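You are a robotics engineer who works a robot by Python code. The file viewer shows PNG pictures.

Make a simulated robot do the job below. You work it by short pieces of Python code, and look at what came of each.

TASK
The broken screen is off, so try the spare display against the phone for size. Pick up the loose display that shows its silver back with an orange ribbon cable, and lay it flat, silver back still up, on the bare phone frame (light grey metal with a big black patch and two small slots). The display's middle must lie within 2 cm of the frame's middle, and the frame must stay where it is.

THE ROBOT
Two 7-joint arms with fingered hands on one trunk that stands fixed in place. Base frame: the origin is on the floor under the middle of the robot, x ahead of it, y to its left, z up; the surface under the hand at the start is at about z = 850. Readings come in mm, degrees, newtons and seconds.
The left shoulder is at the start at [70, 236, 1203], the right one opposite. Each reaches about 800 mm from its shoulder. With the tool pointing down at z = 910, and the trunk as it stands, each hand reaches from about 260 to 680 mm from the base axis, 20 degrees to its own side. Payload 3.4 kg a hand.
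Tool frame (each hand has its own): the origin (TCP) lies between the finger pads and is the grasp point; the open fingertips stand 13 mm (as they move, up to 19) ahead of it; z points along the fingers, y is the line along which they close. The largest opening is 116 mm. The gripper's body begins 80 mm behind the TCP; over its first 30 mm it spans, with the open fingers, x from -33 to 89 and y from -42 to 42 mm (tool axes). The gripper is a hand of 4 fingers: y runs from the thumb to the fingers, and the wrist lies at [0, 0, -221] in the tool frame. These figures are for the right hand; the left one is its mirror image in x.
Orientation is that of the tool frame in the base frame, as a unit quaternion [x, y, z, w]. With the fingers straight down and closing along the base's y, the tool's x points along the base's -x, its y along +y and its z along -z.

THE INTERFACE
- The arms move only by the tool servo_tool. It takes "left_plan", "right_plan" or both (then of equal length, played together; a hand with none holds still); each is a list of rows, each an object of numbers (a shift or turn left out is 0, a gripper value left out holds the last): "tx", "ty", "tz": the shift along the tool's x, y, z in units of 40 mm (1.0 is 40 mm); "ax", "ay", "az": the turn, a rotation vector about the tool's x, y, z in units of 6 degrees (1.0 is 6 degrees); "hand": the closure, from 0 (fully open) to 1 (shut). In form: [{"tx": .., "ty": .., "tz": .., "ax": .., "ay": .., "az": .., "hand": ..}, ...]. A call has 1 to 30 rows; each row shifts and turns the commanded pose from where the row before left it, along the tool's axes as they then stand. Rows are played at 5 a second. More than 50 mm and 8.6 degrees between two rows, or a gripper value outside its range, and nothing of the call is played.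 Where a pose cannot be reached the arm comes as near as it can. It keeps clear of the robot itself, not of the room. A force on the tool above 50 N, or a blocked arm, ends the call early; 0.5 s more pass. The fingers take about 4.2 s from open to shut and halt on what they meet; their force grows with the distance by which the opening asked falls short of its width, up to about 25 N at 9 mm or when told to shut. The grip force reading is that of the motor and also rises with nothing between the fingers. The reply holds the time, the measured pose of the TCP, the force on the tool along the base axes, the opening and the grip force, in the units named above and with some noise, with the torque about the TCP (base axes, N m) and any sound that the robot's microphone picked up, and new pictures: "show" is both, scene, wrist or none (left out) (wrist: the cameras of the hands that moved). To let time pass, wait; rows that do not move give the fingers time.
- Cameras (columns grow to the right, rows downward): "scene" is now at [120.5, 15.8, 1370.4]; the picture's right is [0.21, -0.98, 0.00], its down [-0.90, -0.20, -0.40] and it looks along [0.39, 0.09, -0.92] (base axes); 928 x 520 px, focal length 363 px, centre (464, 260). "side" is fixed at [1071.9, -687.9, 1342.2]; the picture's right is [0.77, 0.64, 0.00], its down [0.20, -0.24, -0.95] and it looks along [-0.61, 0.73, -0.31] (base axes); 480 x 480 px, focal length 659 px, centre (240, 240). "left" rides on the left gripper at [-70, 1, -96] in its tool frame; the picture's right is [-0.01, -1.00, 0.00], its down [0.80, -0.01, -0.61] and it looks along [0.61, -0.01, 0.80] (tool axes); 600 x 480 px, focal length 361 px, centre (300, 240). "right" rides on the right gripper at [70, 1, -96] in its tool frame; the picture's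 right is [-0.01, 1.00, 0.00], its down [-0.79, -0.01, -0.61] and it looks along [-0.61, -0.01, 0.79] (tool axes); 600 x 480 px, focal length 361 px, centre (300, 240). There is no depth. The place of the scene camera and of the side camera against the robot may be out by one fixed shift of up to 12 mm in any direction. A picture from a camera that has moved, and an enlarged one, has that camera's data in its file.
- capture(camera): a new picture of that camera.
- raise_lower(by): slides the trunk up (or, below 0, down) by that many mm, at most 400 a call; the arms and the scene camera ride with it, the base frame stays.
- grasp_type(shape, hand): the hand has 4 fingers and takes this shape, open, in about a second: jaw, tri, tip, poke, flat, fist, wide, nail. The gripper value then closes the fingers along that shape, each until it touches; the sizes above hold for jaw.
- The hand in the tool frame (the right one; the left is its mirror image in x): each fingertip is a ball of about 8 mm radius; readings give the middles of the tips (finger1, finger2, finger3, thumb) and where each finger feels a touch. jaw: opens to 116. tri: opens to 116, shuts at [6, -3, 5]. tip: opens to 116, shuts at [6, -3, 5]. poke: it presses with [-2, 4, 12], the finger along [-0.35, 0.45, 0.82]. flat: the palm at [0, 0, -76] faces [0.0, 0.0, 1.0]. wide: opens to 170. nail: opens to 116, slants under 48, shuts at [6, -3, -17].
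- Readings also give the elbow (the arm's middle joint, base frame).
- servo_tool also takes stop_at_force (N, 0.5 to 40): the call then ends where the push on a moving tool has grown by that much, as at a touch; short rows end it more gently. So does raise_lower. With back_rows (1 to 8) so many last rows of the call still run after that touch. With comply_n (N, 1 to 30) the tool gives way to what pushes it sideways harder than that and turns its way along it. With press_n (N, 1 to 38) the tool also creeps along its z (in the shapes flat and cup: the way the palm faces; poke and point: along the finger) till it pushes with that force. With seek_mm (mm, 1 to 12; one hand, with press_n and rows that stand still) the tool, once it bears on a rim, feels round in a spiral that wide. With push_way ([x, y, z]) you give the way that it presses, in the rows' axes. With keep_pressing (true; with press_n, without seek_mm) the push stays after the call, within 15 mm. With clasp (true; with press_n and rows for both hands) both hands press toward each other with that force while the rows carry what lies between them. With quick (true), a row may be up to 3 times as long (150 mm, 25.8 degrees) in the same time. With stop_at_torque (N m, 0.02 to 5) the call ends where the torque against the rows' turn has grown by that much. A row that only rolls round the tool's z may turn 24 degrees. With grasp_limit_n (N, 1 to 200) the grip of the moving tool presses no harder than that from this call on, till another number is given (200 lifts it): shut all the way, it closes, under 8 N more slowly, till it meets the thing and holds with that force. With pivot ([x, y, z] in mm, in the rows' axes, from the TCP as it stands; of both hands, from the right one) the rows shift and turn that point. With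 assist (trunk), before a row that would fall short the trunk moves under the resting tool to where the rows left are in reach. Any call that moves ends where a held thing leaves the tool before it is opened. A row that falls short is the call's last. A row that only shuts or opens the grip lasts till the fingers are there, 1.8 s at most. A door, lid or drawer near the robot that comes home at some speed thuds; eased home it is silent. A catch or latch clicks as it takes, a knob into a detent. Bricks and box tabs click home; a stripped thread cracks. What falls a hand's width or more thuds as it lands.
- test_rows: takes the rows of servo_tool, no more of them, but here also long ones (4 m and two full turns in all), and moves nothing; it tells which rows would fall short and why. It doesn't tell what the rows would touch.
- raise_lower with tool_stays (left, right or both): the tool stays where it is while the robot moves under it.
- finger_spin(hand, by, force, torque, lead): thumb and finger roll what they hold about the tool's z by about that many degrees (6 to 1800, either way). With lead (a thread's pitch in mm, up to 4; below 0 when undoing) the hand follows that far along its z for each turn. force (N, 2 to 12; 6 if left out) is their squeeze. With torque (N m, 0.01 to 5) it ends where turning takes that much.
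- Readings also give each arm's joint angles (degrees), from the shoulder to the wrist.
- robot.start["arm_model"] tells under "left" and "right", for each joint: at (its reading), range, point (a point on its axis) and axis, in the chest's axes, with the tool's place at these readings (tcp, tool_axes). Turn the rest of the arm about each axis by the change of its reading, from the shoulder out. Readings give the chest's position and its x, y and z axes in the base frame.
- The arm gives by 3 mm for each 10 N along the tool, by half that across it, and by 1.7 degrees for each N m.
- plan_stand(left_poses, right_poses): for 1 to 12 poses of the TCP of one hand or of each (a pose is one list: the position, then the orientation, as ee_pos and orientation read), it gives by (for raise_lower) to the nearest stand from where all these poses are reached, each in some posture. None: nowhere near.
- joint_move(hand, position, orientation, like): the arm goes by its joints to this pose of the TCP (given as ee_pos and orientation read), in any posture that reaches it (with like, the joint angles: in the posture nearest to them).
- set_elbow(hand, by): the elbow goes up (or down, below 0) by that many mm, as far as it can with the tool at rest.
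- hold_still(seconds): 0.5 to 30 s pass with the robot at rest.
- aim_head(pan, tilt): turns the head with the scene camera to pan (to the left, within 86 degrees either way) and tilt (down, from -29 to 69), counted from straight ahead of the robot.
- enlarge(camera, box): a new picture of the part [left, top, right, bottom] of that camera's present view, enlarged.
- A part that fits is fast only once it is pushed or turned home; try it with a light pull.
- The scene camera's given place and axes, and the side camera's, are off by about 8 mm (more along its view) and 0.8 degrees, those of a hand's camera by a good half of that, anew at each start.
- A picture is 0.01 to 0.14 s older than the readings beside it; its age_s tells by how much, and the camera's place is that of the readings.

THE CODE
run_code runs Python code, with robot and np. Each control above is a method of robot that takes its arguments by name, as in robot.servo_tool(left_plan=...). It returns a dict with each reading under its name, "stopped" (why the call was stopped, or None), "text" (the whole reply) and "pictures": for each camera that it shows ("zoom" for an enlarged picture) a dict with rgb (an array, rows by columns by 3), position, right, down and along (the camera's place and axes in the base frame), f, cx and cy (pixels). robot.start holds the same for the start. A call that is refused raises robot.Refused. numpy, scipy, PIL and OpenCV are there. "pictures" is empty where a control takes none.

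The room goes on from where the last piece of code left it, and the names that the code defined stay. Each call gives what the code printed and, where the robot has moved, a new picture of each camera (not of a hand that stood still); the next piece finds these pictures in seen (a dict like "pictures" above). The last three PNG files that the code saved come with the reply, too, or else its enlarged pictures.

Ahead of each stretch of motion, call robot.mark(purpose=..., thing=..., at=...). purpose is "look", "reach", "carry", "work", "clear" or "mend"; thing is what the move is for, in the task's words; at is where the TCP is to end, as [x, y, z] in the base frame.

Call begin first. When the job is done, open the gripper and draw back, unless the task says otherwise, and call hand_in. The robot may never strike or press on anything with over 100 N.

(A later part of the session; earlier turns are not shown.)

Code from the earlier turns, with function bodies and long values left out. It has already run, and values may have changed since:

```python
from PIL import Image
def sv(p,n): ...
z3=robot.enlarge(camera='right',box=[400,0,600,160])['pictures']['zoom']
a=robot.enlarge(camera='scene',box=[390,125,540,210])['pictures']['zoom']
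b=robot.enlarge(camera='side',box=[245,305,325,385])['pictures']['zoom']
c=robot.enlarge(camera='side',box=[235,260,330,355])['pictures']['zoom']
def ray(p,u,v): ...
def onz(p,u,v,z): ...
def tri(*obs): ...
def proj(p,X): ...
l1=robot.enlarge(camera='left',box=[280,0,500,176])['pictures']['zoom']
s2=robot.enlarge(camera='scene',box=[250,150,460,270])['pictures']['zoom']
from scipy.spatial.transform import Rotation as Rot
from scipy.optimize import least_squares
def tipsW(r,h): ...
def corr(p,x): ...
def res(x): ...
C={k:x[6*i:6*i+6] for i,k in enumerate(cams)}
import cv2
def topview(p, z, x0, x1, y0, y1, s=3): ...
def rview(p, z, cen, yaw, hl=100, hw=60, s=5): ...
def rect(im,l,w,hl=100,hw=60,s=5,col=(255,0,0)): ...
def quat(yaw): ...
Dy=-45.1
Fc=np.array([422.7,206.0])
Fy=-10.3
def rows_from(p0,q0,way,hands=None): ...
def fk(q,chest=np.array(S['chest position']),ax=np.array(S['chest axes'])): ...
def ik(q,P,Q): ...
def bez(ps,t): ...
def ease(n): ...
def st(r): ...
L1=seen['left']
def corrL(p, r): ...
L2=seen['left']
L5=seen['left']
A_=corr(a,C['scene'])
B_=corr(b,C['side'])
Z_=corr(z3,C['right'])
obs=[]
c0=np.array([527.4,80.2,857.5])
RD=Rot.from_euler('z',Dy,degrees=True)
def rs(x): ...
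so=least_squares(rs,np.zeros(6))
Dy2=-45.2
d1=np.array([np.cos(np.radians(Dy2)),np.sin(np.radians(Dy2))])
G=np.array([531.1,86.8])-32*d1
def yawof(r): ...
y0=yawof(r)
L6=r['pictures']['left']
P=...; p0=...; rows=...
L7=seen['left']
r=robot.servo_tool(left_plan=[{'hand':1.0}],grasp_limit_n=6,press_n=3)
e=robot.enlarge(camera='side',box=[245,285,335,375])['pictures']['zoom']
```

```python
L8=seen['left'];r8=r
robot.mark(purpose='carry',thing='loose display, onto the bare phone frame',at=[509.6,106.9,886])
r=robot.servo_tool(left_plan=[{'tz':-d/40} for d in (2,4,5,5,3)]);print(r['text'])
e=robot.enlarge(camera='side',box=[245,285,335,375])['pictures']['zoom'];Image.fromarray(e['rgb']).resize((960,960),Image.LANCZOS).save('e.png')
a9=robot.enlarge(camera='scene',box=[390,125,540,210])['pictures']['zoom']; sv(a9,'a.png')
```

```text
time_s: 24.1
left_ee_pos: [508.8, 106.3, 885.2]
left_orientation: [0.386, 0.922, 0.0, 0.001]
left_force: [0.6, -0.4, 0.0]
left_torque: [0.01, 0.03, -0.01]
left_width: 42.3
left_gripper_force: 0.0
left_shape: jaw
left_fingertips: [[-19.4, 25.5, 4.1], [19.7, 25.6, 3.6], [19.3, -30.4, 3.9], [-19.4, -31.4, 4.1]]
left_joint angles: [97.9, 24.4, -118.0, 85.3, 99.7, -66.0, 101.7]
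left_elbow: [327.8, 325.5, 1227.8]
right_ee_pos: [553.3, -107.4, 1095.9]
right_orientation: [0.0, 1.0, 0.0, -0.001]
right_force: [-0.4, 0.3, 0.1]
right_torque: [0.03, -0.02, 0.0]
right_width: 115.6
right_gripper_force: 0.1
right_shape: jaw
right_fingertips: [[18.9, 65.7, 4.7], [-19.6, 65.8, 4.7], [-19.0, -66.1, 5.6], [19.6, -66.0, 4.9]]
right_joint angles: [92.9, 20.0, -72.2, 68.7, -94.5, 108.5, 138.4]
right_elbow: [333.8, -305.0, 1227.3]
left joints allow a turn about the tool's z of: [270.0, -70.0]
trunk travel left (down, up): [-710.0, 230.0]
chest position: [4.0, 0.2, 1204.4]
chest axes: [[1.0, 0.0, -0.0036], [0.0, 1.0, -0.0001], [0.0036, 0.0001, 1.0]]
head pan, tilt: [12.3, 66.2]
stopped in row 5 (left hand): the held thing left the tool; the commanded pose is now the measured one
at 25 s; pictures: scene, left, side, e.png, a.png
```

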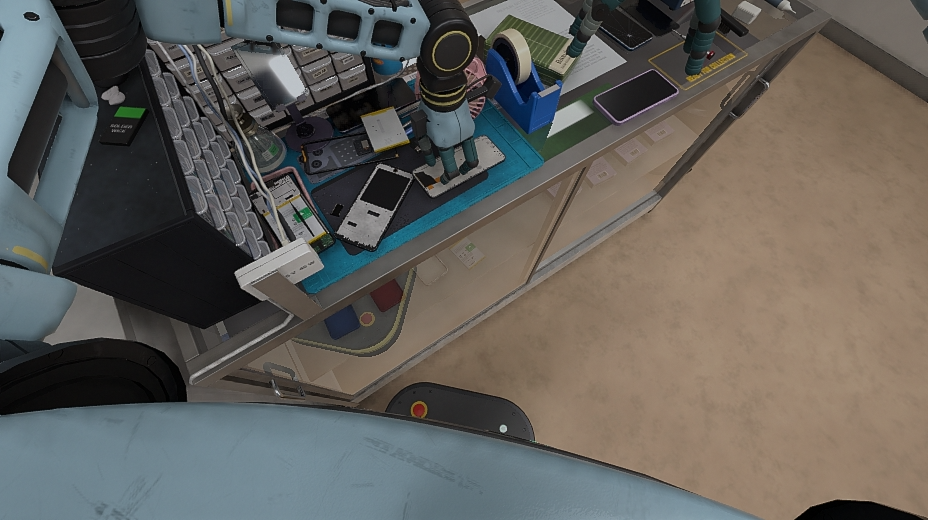

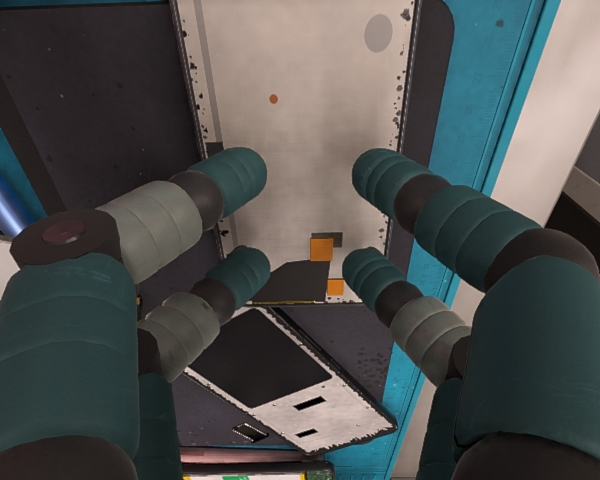

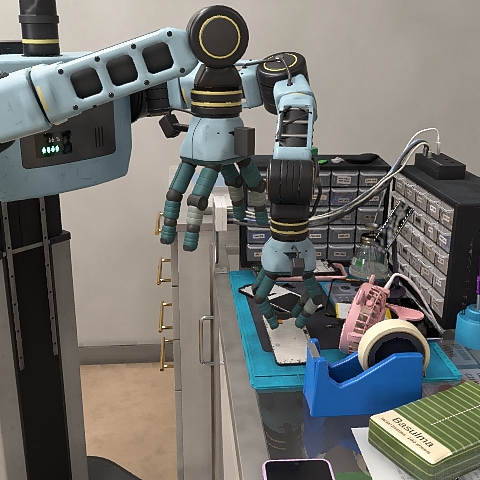

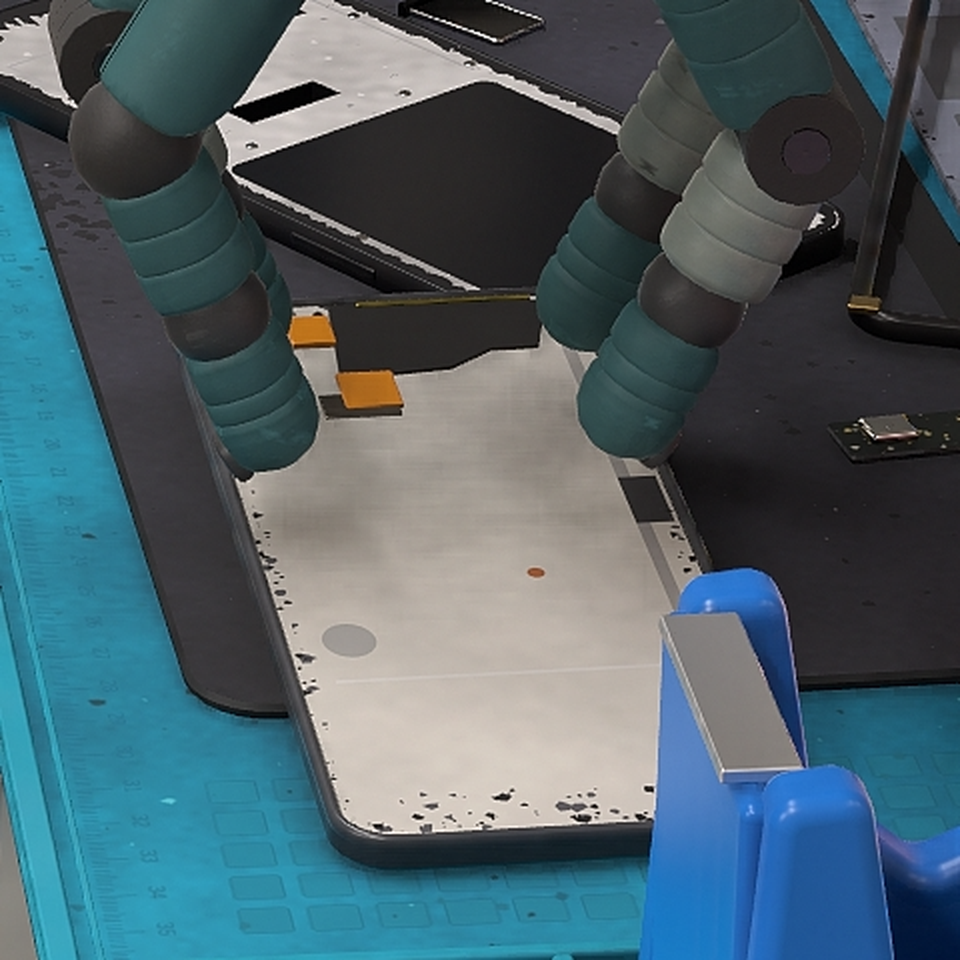

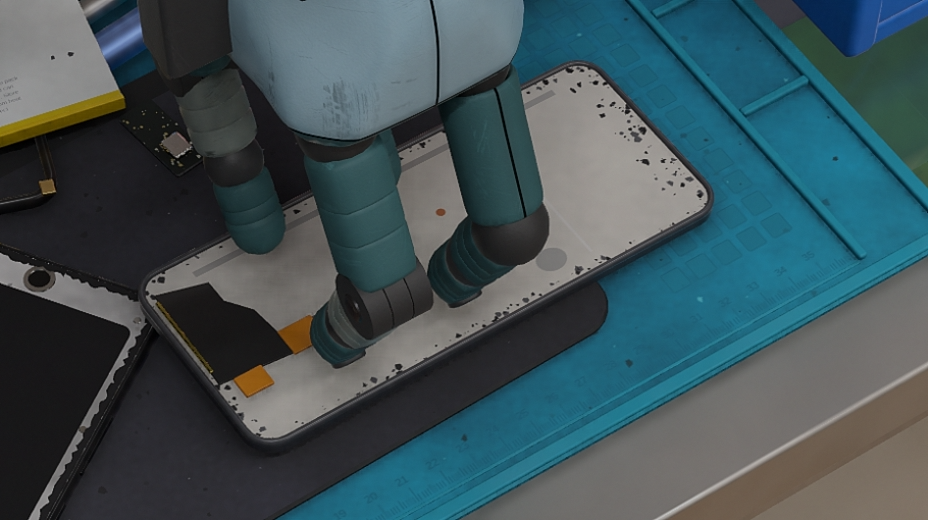

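```python
L9=seen['left'];r9=r;E_=corr(e,C['side'])
obs=[]
for (o,n_,z) in [((468.5,224),(440.5,212),857.5),((578,272.5),(551,259.5),857.5),((277,396),(254,381),858.4),((667,147),(635,133),857.5),((420,382),(396,367),857.5)]:
    obs.append((A_,onz(A_,*o,z),np.array(n_)+[3,-1]))
for (o,n_) in [((555.5,429),(536,572.5)),((339,497),(349,640)),((686,354),(645,499)),((498,661),(500,796))]:
    obs.append((E_,onz(B_,o[0]/2,o[1]/2,857.5),np.array(n_)/2))
so=least_squares(rs,np.zeros(6));print(np.round(so.x,2).tolist(),so.fun, RD.inv().apply(so.x[:3]))
D3=c0[:2]+so.x[:2];Dy3=Dy+so.x[5];print(D3,Dy3)
g2=lambda im:(255*(im/255.)**.6).astype(np.uint8)
Image.fromarray(np.vstack([cv2.resize(g2(p['rgb'][130:340,120:500]),None,fx=2.6,fy=2.6,interpolation=cv2.INTER_CUBIC) for p in (L7,L8)])).save('g.png')
i1=rect(rview(L9,863.5,D3,Dy3),160,69);i2=rect(rview(L9,855.4,D3,Dy3),160,69)
Image.fromarray(np.vstack([i1,i2])).save('rd.png')
print('pink phone connector',tri((corr(l1,C['left']),104,413),(corr(c,C['side']),200/2,70/2)))
print('pink phone battery corner',tri((corr(l1,C['left']),146,287),(corr(c,C['side']),335/2,146/2),(corr(s2,C['scene']),339,357)))
i1=rect(rview(corr(l1,C['left']),866,Fc,Fy,hw=75),160,74.5,hw=75)
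Image.fromarray(i1).save('rf.png')
```

```text
[2.23, 7.46, 1.56, 0.5, 2.18, 1.71] [ 0.  -0.7  0.2 -0.4  0.1  0.5  0.3  2.8  1.1  0.3  0.4 -0.2  0.5  0.1
  1.  -0.1  0.7 -1.6] [-3.7  6.8  1.6]
[529.6  87.7] -43.39472459909019
pink phone connector (array([308.8, 275.8, 868.2]), [np.float64(0.3046022327460192), np.float64(0.304602232745919)])
pink phone battery corner (array([351.2, 264.3, 866.8]), [np.float64(0.8401302928992004), np.float64(0.6556230746271475), np.float64(0.492974467152471)])
at 25 s; pictures: g.png, rd.png, rf.png
```

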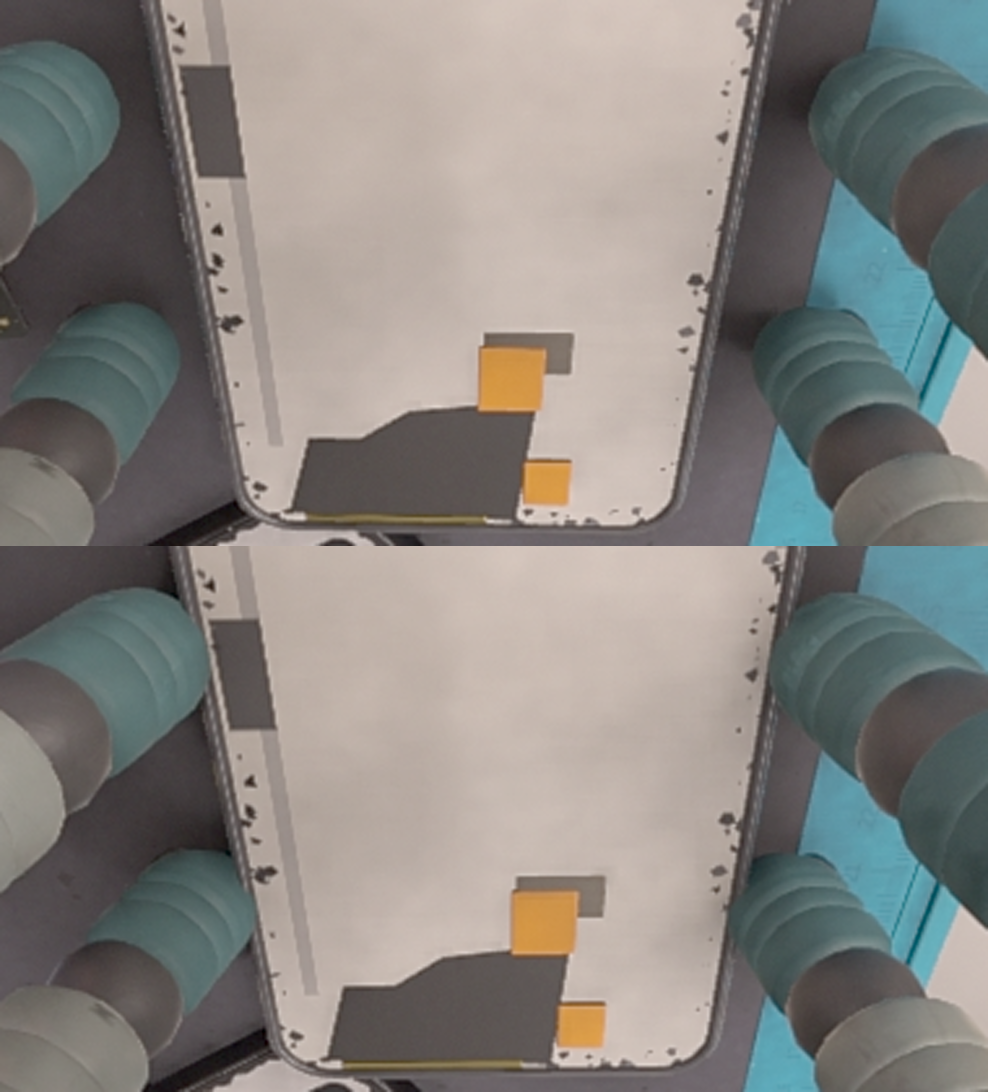

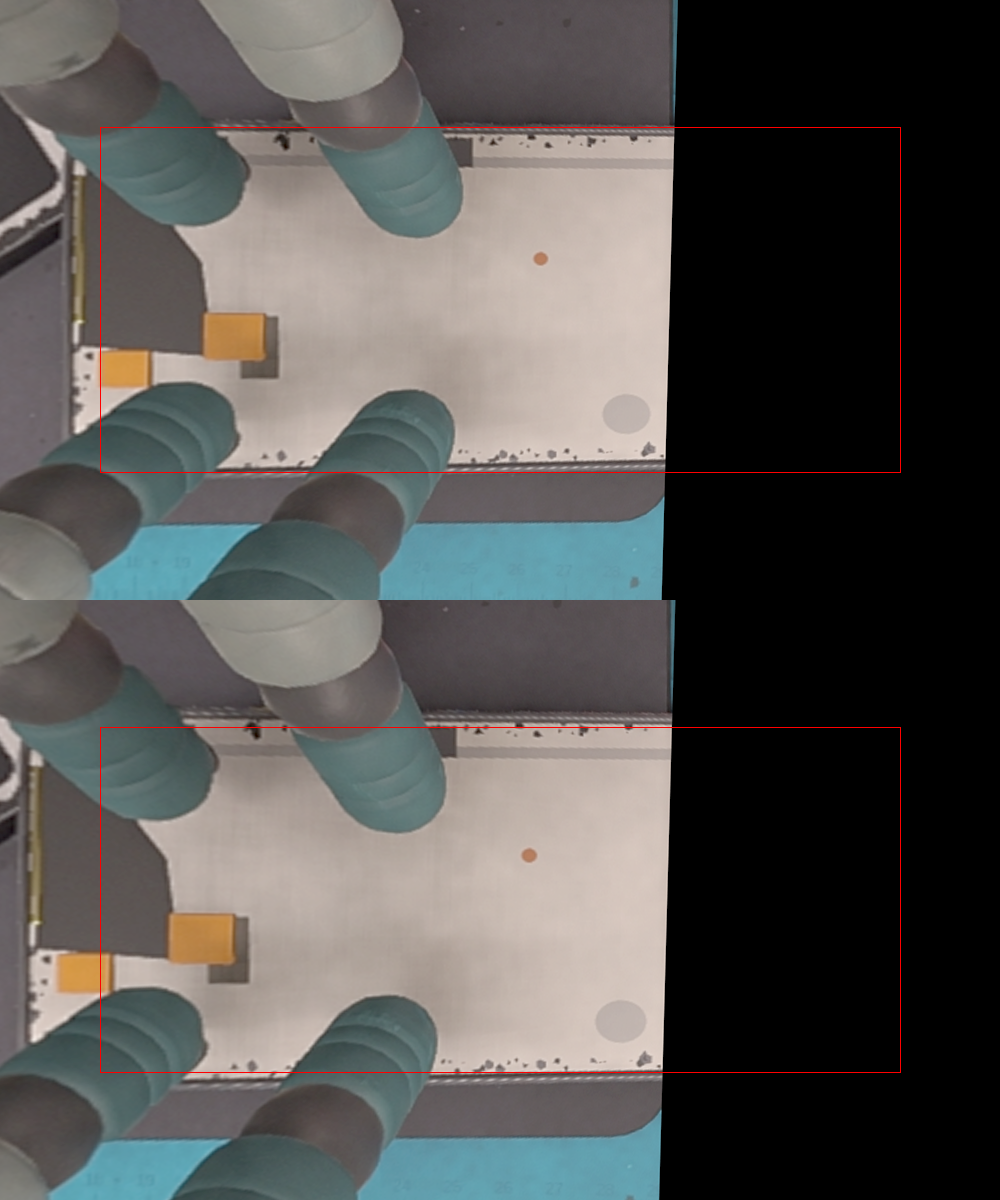

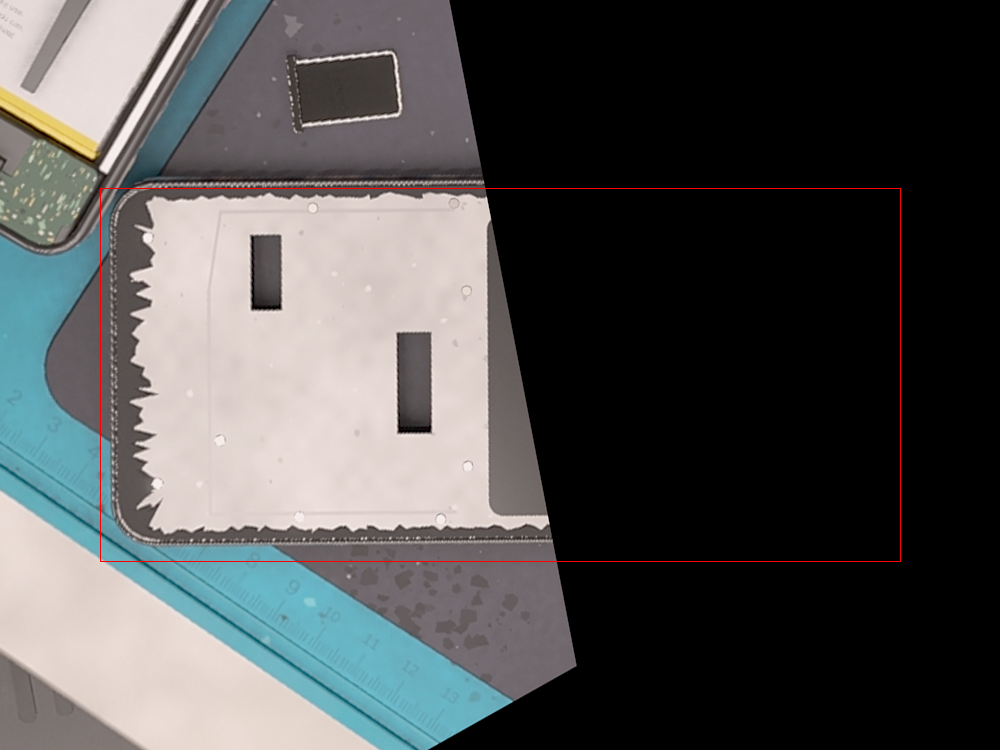

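```python
d1=np.array([np.cos(np.radians(Dy3)),np.sin(np.radians(Dy3))]);d2_=np.array([-d1[1],d1[0]])
G=D3-48*d1+0.6*d2_
robot.mark(purpose='mend',thing='loose display with silver back and orange ribbon cable',at=[float(G[0]),float(G[1]),868])
p0=np.array(r['left_ee_pos']);y0=yawof(r);P=np.array([*G,883])
way=[(p0+(P-p0)*t,quat(y0+(Dy3-y0)*t)) for t in ease(10)]+[([*G,z],quat(Dy3)) for z in (881,877,873.5,871.5,871)]
r=robot.servo_tool(left_plan=rows_from(p0,r['left_orientation'],way,[0.33]*15),grasp_limit_n=18);print(G);print(r['text'])
e=robot.enlarge(camera='side',box=[245,285,335,375])['pictures']['zoom'];Image.fromarray(e['rgb']).resize((960,960),Image.LANCZOS).save('e.png')
```

```text
[495.2 121.1]
time_s: 28.1
left_ee_pos: [498.0, 121.5, 871.3]
left_orientation: [0.369, 0.93, -0.001, 0.001]
left_force: [-0.8, 0.2, -0.7]
left_torque: [-0.01, 0.01, 0.02]
left_width: 77.2
left_gripper_force: 0.1
left_shape: jaw
left_fingertips: [[-19.3, 46.1, 4.4], [19.6, 46.1, 4.6], [19.1, -46.2, 3.7], [-19.1, -47.5, 5.3]]
left_joint angles: [97.3, 27.8, -119.3, 89.4, 97.2, -64.2, 105.0]
left_elbow: [324.3, 341.3, 1221.5]
right_ee_pos: [553.2, -107.3, 1096.0]
right_orientation: [0.0, 1.0, 0.0, -0.001]
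right_force: [0.0, 0.1, 0.4]
right_torque: [0.0, -0.02, -0.02]
right_width: 115.6
right_gripper_force: 0.1
right_shape: jaw
right_fingertips: [[18.9, 65.7, 4.7], [-19.6, 65.8, 4.7], [-19.0, -66.1, 5.6], [19.6, -66.0, 4.9]]
right_joint angles: [92.9, 20.0, -72.2, 68.7, -94.5, 108.5, 138.4]
right_elbow: [333.8, -305.0, 1227.3]
left joints allow a turn about the tool's z of: [270.0, -70.0]
trunk travel left (down, up): [-710.0, 230.0]
chest position: [3.9, 0.3, 1204.4]
chest axes: [[1.0, 0.0, -0.0035], [0.0, 1.0, -0.0002], [0.0035, 0.0002, 1.0]]
head pan, tilt: [12.3, 66.2]
at 28 s; pictures: scene, left, side, e.png
```

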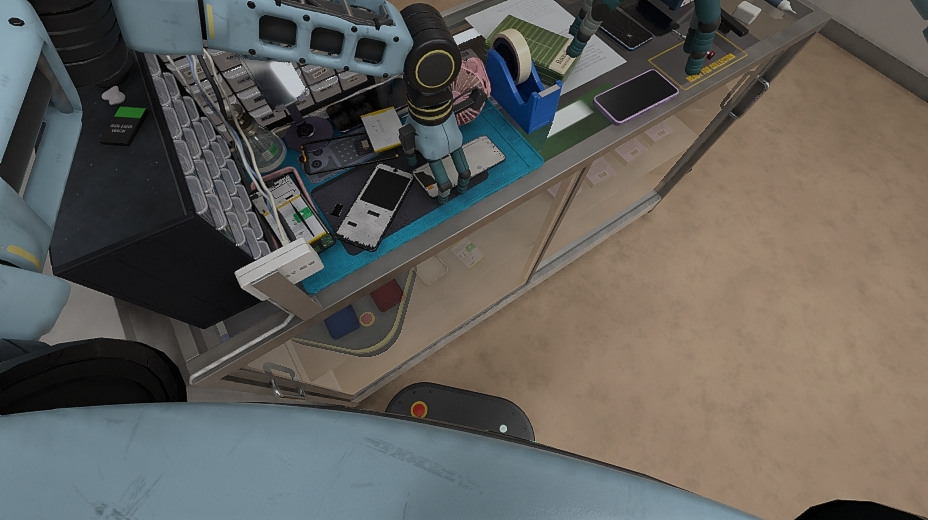

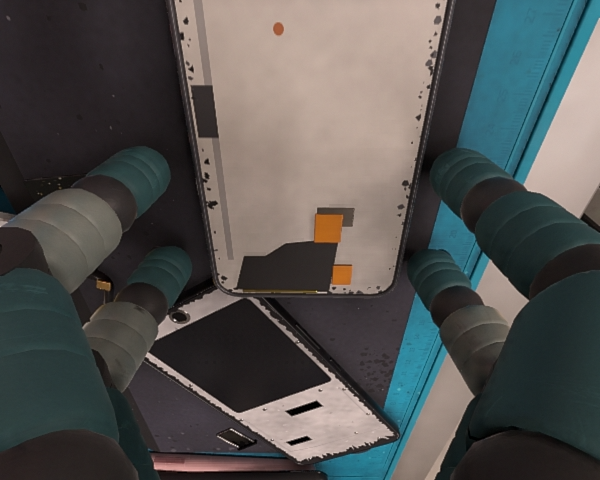

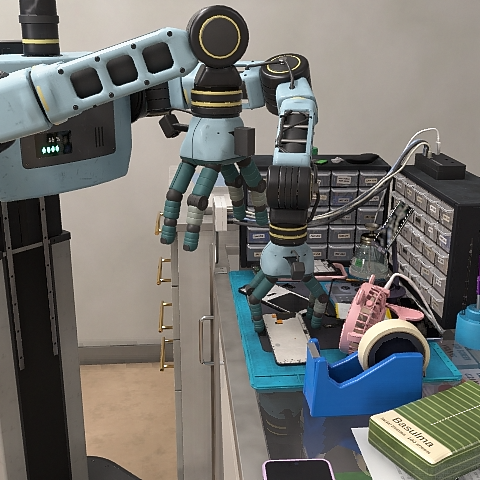

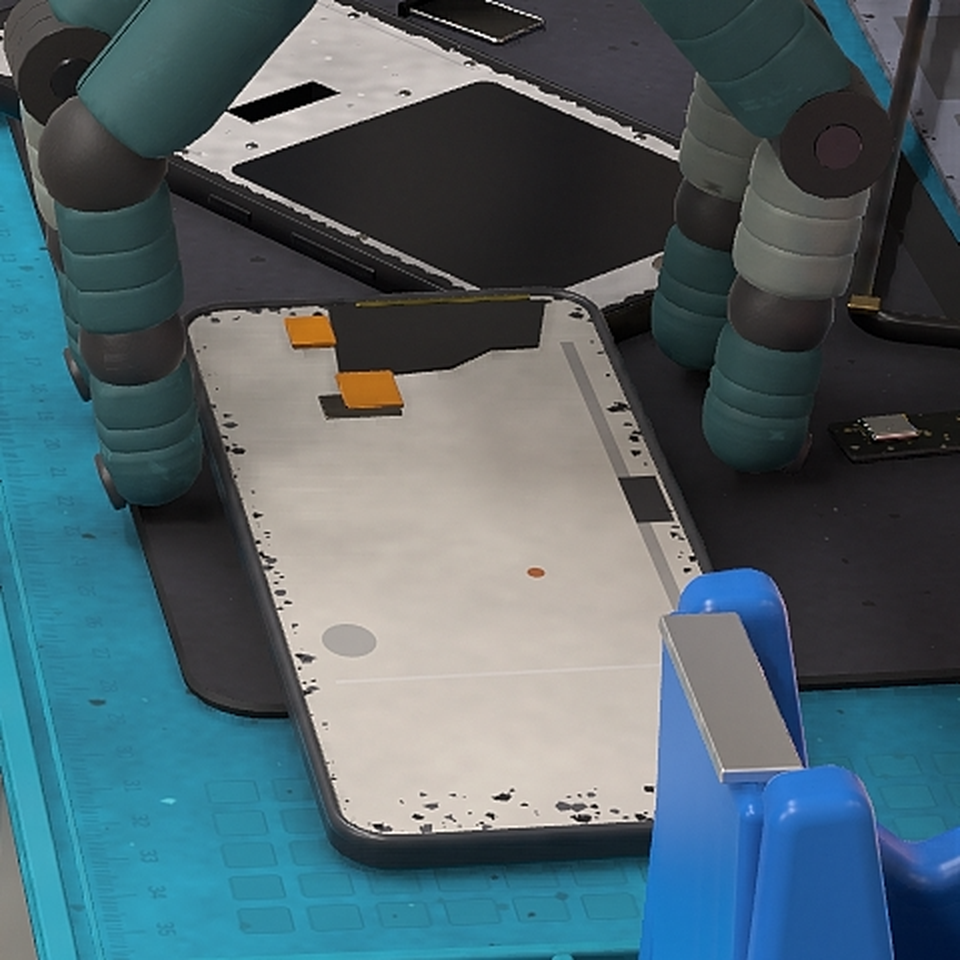

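```python
p0=np.array(r['left_ee_pos']);P=np.array([*G,870.3])
r=robot.servo_tool(left_plan=rows_from(p0,r['left_orientation'],[(p0+(P-p0)*t,quat(Dy3)) for t in (.6,1)],[0.40]*2));st(r);print(r.get('left_touch'))
r=robot.servo_tool(left_plan=[{}]*4,press_n=6);print(r['text'])
e=robot.enlarge(camera='side',box=[245,285,335,375])['pictures']['zoom'];Image.fromarray(e['rgb']).resize((960,960),Image.LANCZOS).save('e.png')
z=robot.enlarge(camera='left',box=[130,100,470,372])['pictures']['zoom'];Image.fromarray(g2(z['rgb'])).resize((1000,800),Image.LANCZOS).save('g.png')
```

```text
stopped None
time_s 29.0
left_ee_pos [494.6, 122.0, 869.9]
left_orientation [0.369, 0.93, -0.001, 0.001]
left_force [0.3, 0.4, -0.2]
left_torque [0.01, 0.0, 0.0]
left_width 69.9
left_gripper_force 0.0
left_fingertips [[-19.0, 42.8, 5.0], [18.6, 43.3, 6.1], [18.5, -43.4, 4.2], [-19.2, -42.9, 4.9]]
left_joint angles [97.4, 28.1, -119.4, 90.2, 96.9, -64.0, 105.6]
left_elbow [321.4, 344.9, 1222.8]
chest position [3.9, 0.2, 1204.4]
None
time_s: 30.0
left_ee_pos: [492.5, 122.6, 868.1]
left_orientation: [0.368, 0.93, 0.003, 0.002]
left_force: [-0.2, 0.0, 6.6]
left_mean force: [-0.22, 0.05, 3.17]
left_torque: [0.23, -0.15, 0.03]
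left_width: 69.9
left_gripper_force: 0.0
left_shape: jaw
left_fingertips: [[-19.0, 43.4, 3.8], [18.3, 43.2, 3.4], [18.5, -43.4, 4.2], [-19.2, -42.9, 4.9]]
left_touch: [[-19.0, 48.0, 13.0], [18.8, 48.4, 12.8], [19.1, -43.3, 11.5], [-19.6, -43.5, 11.9]]
left_joint angles: [97.1, 27.7, -119.5, 90.0, 96.4, -63.9, 106.0]
left_elbow: [321.2, 344.1, 1221.3]
right_ee_pos: [551.4, -107.2, 1095.6]
right_orientation: [0.0, 1.0, 0.001, -0.001]
right_force: [0.9, 0.3, 0.4]
right_mean force: [-0.04, -0.23, -0.08]
right_torque: [0.0, 0.02, 0.02]
right_width: 115.6
right_gripper_force: 0.1
right_shape: jaw
right_fingertips: [[18.9, 65.7, 4.7], [-19.6, 65.8, 4.7], [-19.0, -66.1, 5.6], [19.6, -66.0, 4.9]]
right_joint angles: [92.9, 19.9, -72.2, 68.5, -94.5, 108.5, 138.3]
right_elbow: [333.8, -305.0, 1227.3]
left joints allow a turn about the tool's z of: [270.0, -70.0]
trunk travel left (down, up): [-710.0, 230.0]
chest position: [2.8, 0.1, 1203.8]
chest axes: [[1.0, 0.0, -0.0025], [0.0, 1.0, 0.0001], [0.0025, -0.0001, 1.0]]
head pan, tilt: [12.3, 66.2]
at 30 s; pictures: scene, left, side, e.png, g.png
```

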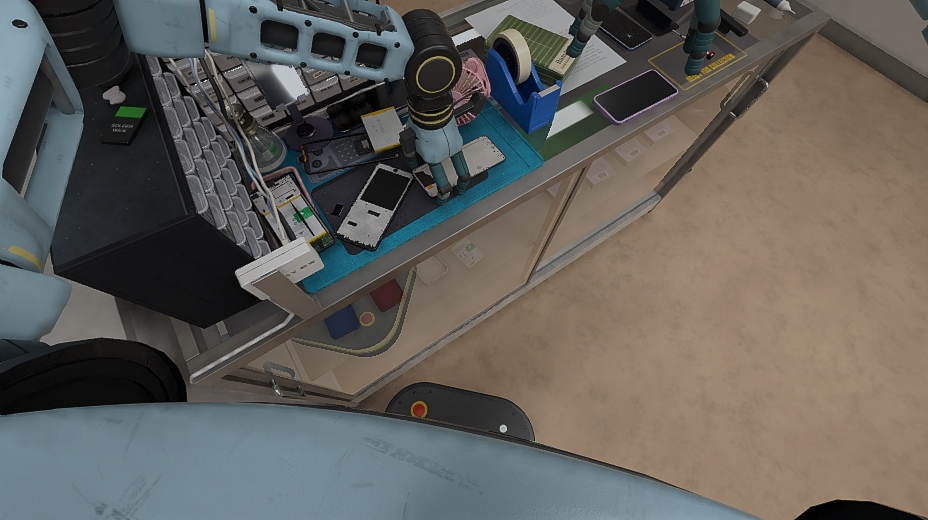

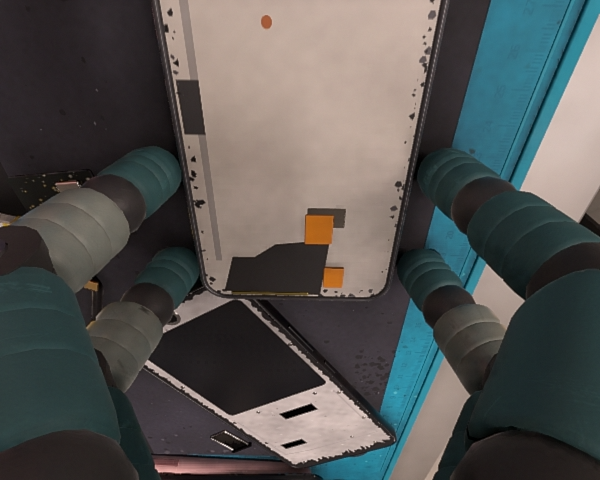

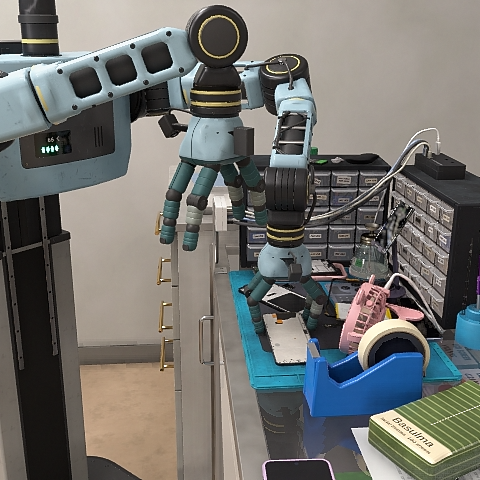

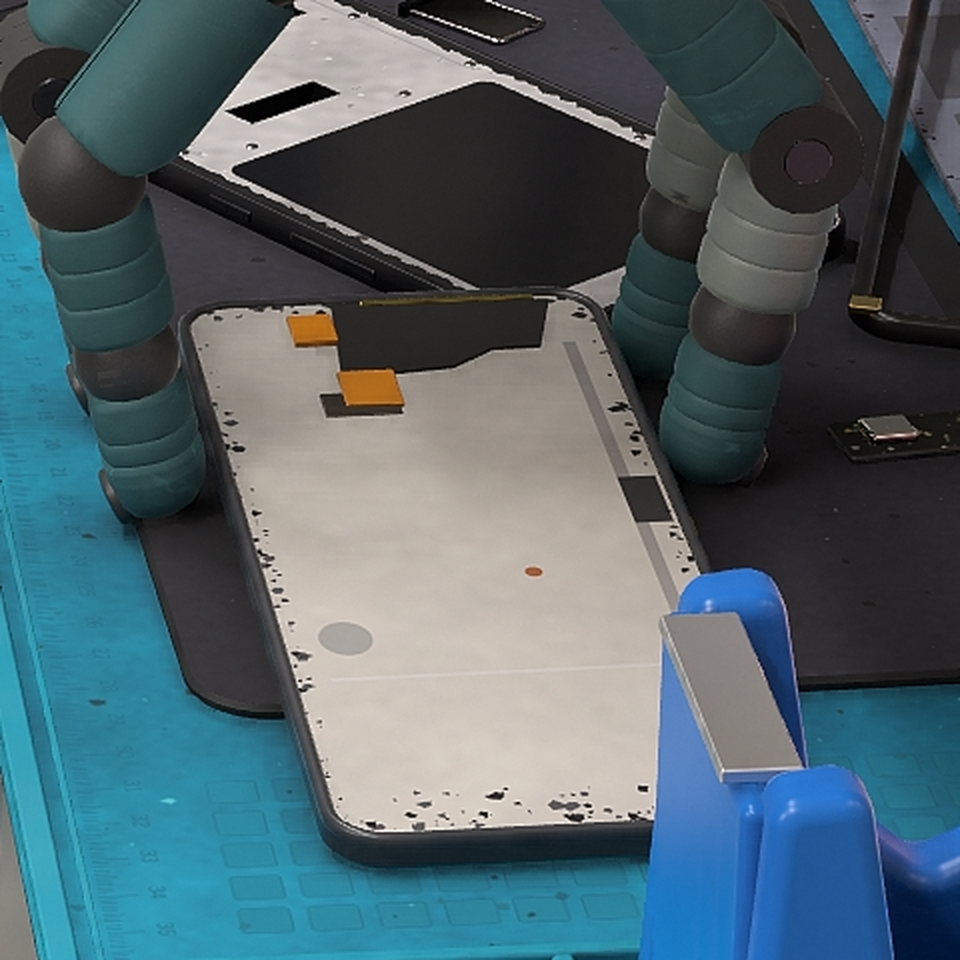

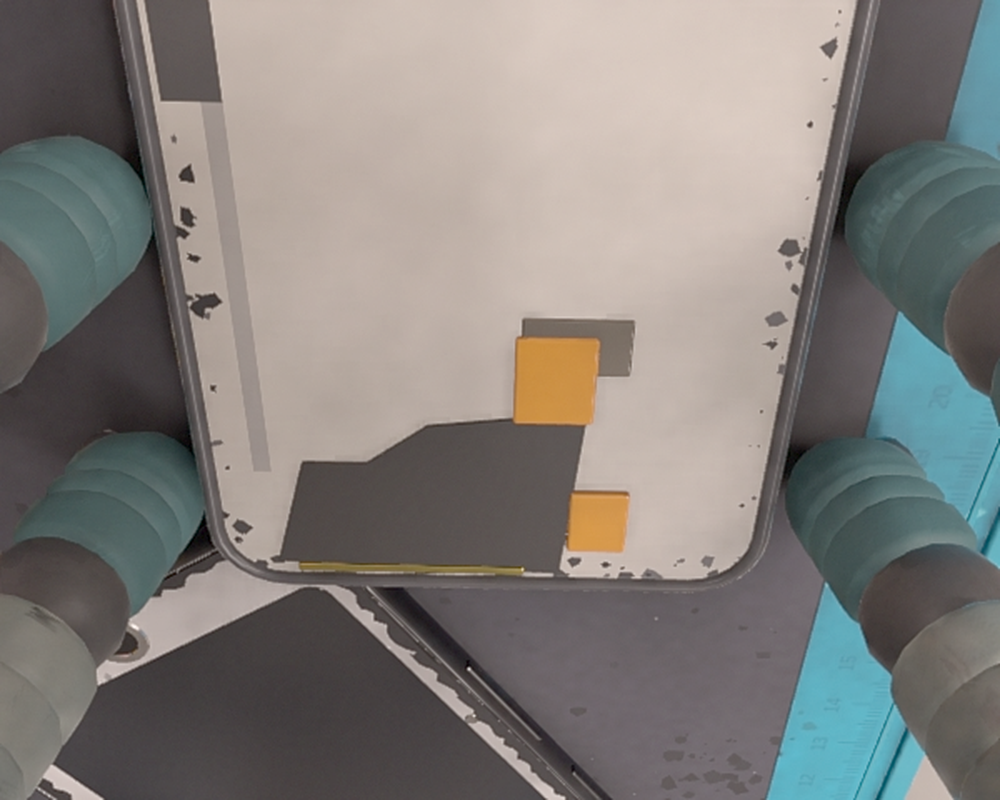

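```python
L10=seen['left'];r10=r
r=robot.servo_tool(left_plan=[{'ty':-1.5/40,'hand':0.46},{'ty':-0.5/40,'hand':0.50}],grasp_limit_n=14,press_n=6);print(r['text'])
e=robot.enlarge(camera='side',box=[245,285,335,375])['pictures']['zoom'];Image.fromarray(e['rgb']).resize((960,960),Image.LANCZOS).save('e.png')
z=robot.enlarge(camera='left',box=[130,100,470,372])['pictures']['zoom'];Image.fromarray(g2(z['rgb'])).resize((1000,800),Image.LANCZOS).save('g.png')
```

```text
time_s: 31.1
left_ee_pos: [491.6, 119.1, 867.9]
left_orientation: [0.369, 0.929, 0.002, 0.003]
left_force: [-1.0, -1.8, 6.8]
left_torque: [0.17, -0.16, -0.03]
left_width: 62.4
left_gripper_force: 12.7
left_shape: jaw
left_fingertips: [[-19.5, 38.1, 3.8], [18.5, 39.1, 4.1], [19.6, -39.3, 3.6], [-19.5, -39.6, 3.7]]
left_touch: [[-18.1, 35.4, 6.6], [19.0, 35.9, 7.0], [19.8, -35.9, 6.1], [-19.2, -35.3, 5.8]]
left_joint angles: [97.1, 27.7, -119.5, 90.3, 96.2, -63.8, 106.4]
left_elbow: [321.2, 344.1, 1221.3]
right_ee_pos: [551.4, -107.5, 1095.6]
right_orientation: [0.0, 1.0, 0.001, -0.001]
right_force: [0.8, 0.5, -0.2]
right_torque: [-0.02, 0.01, -0.01]
right_width: 115.6
right_gripper_force: 0.1
right_shape: jaw
right_fingertips: [[18.9, 65.7, 4.7], [-19.6, 65.8, 4.7], [-19.0, -66.1, 5.6], [19.6, -66.0, 4.9]]
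right_joint angles: [92.9, 19.9, -72.2, 68.4, -94.5, 108.5, 138.3]
right_elbow: [333.8, -305.0, 1227.3]
left joints allow a turn about the tool's z of: [270.0, -70.0]
trunk travel left (down, up): [-710.0, 230.0]
chest position: [2.7, -0.1, 1203.7]
chest axes: [[1.0, -0.0001, -0.0024], [0.0001, 1.0, 0.0004], [0.0024, -0.0004, 1.0]]
head pan, tilt: [12.3, 66.2]
at 31 s; pictures: scene, left, side, e.png, g.png
```

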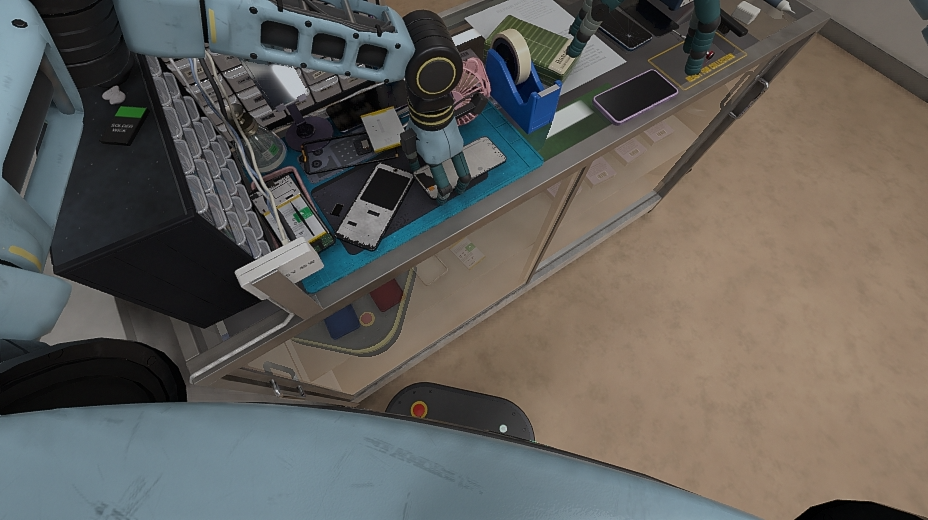

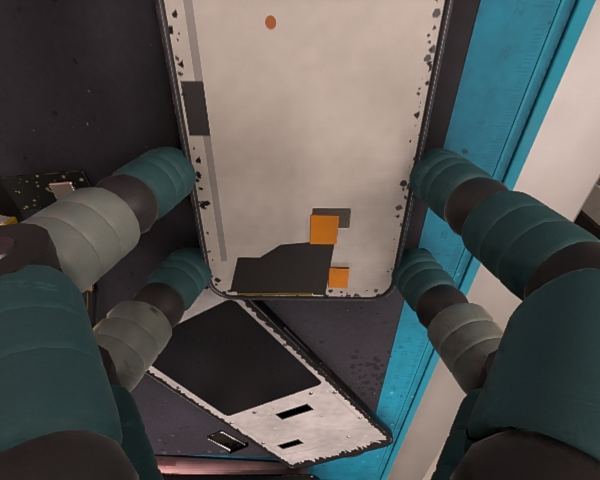

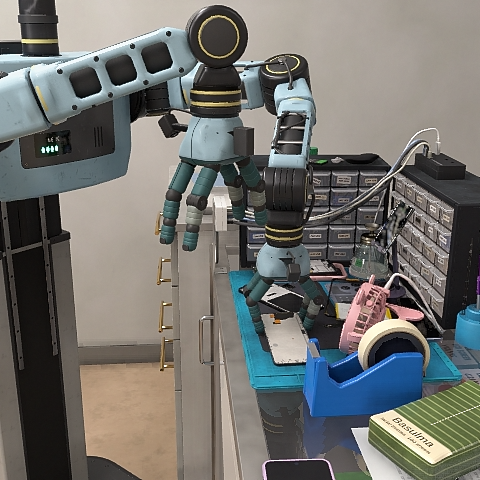

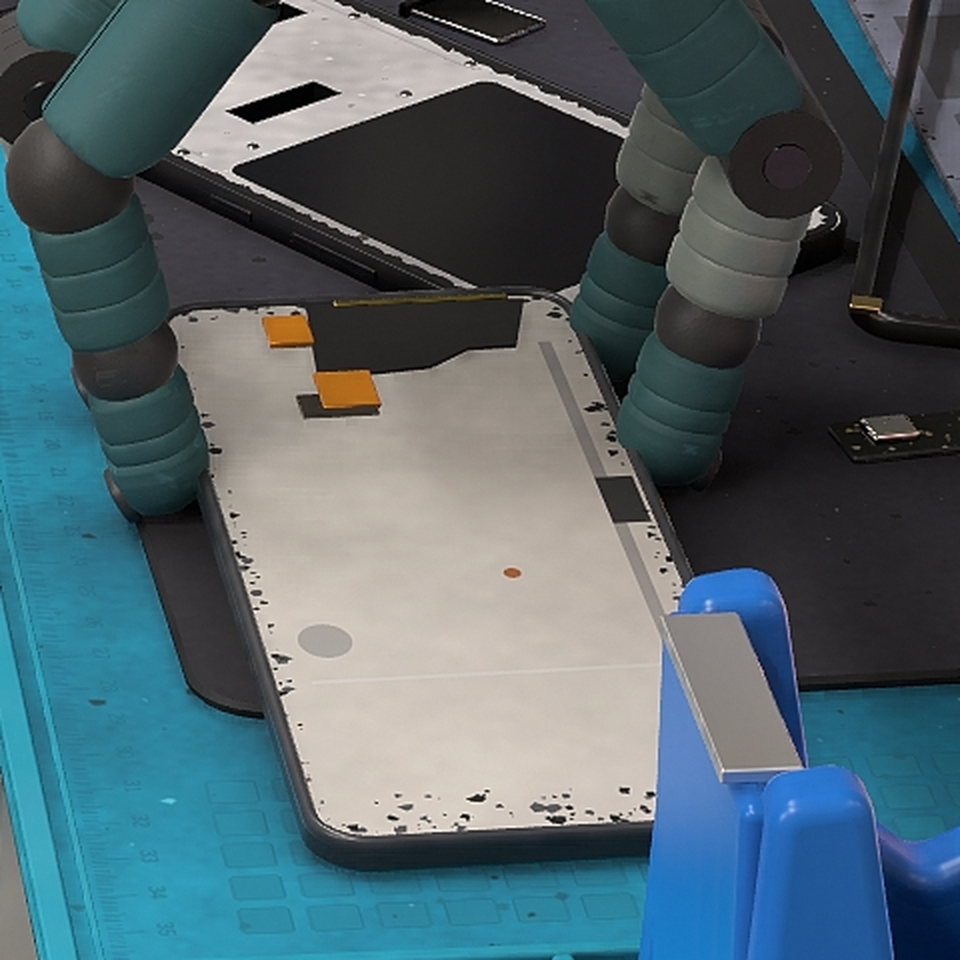

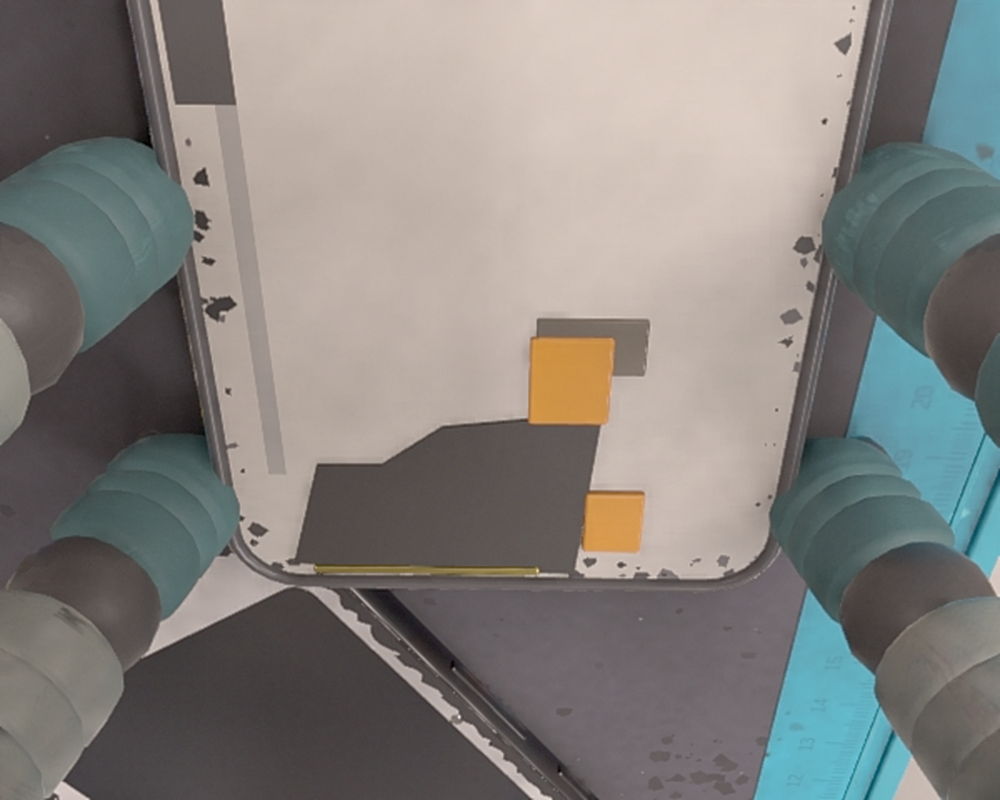

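```python
L11=seen['left'];r11=r
robot.mark(purpose='carry',thing='loose display, onto the bare phone frame',at=[491.6,119.1,877])
r=robot.servo_tool(left_plan=[{'tz':-d/40} for d in (2,3,3.5,2.5)]);print(r['text'])
e=robot.enlarge(camera='side',box=[245,285,335,375])['pictures']['zoom'];Image.fromarray(e['rgb']).resize((960,960),Image.LANCZOS).save('e.png')
z=robot.enlarge(camera='left',box=[130,100,470,372])['pictures']['zoom'];Image.fromarray(g2(z['rgb'])).resize((1000,800),Image.LANCZOS).save('g.png')
```

```text
time_s: 32.3
left_ee_pos: [492.6, 120.5, 875.4]
left_orientation: [0.369, 0.929, 0.002, -0.001]
left_force: [0.1, -0.4, -0.6]
left_torque: [-0.01, -0.03, 0.0]
left_width: 62.1
left_gripper_force: 12.1
left_shape: jaw
left_fingertips: [[-18.5, 39.4, 5.5], [19.0, 39.5, 5.0], [19.6, -39.3, 3.6], [-19.5, -39.6, 3.7]]
left_touch: [[-18.3, 33.8, 6.9], [19.2, 33.6, 4.4], [18.5, -33.8, 4.3], [-19.7, -33.8, 4.8]]
left_joint angles: [97.8, 28.0, -118.8, 90.8, 97.0, -65.1, 106.2]
left_elbow: [322.7, 341.2, 1224.3]
right_ee_pos: [552.6, -108.0, 1096.4]
right_orientation: [0.0, 1.0, 0.0, -0.001]
right_force: [0.5, 0.0, -0.3]
right_torque: [0.04, 0.01, 0.02]
right_width: 115.6
right_gripper_force: 0.1
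right_shape: jaw
right_fingertips: [[18.9, 65.7, 4.7], [-19.6, 65.8, 4.7], [-19.0, -66.1, 5.6], [19.6, -66.0, 4.9]]
right_joint angles: [92.9, 20.0, -72.2, 68.7, -94.5, 108.5, 138.4]
right_elbow: [333.8, -305.0, 1227.3]
left joints allow a turn about the tool's z of: [270.0, -70.0]
trunk travel left (down, up): [-710.0, 230.0]
chest position: [4.4, -0.0, 1202.8]
chest axes: [[1.0, 0.0, -0.0035], [0.0, 1.0, -0.0001], [0.0035, 0.0001, 1.0]]
head pan, tilt: [12.3, 66.2]
at 32 s; pictures: scene, left, side, e.png, g.png
```

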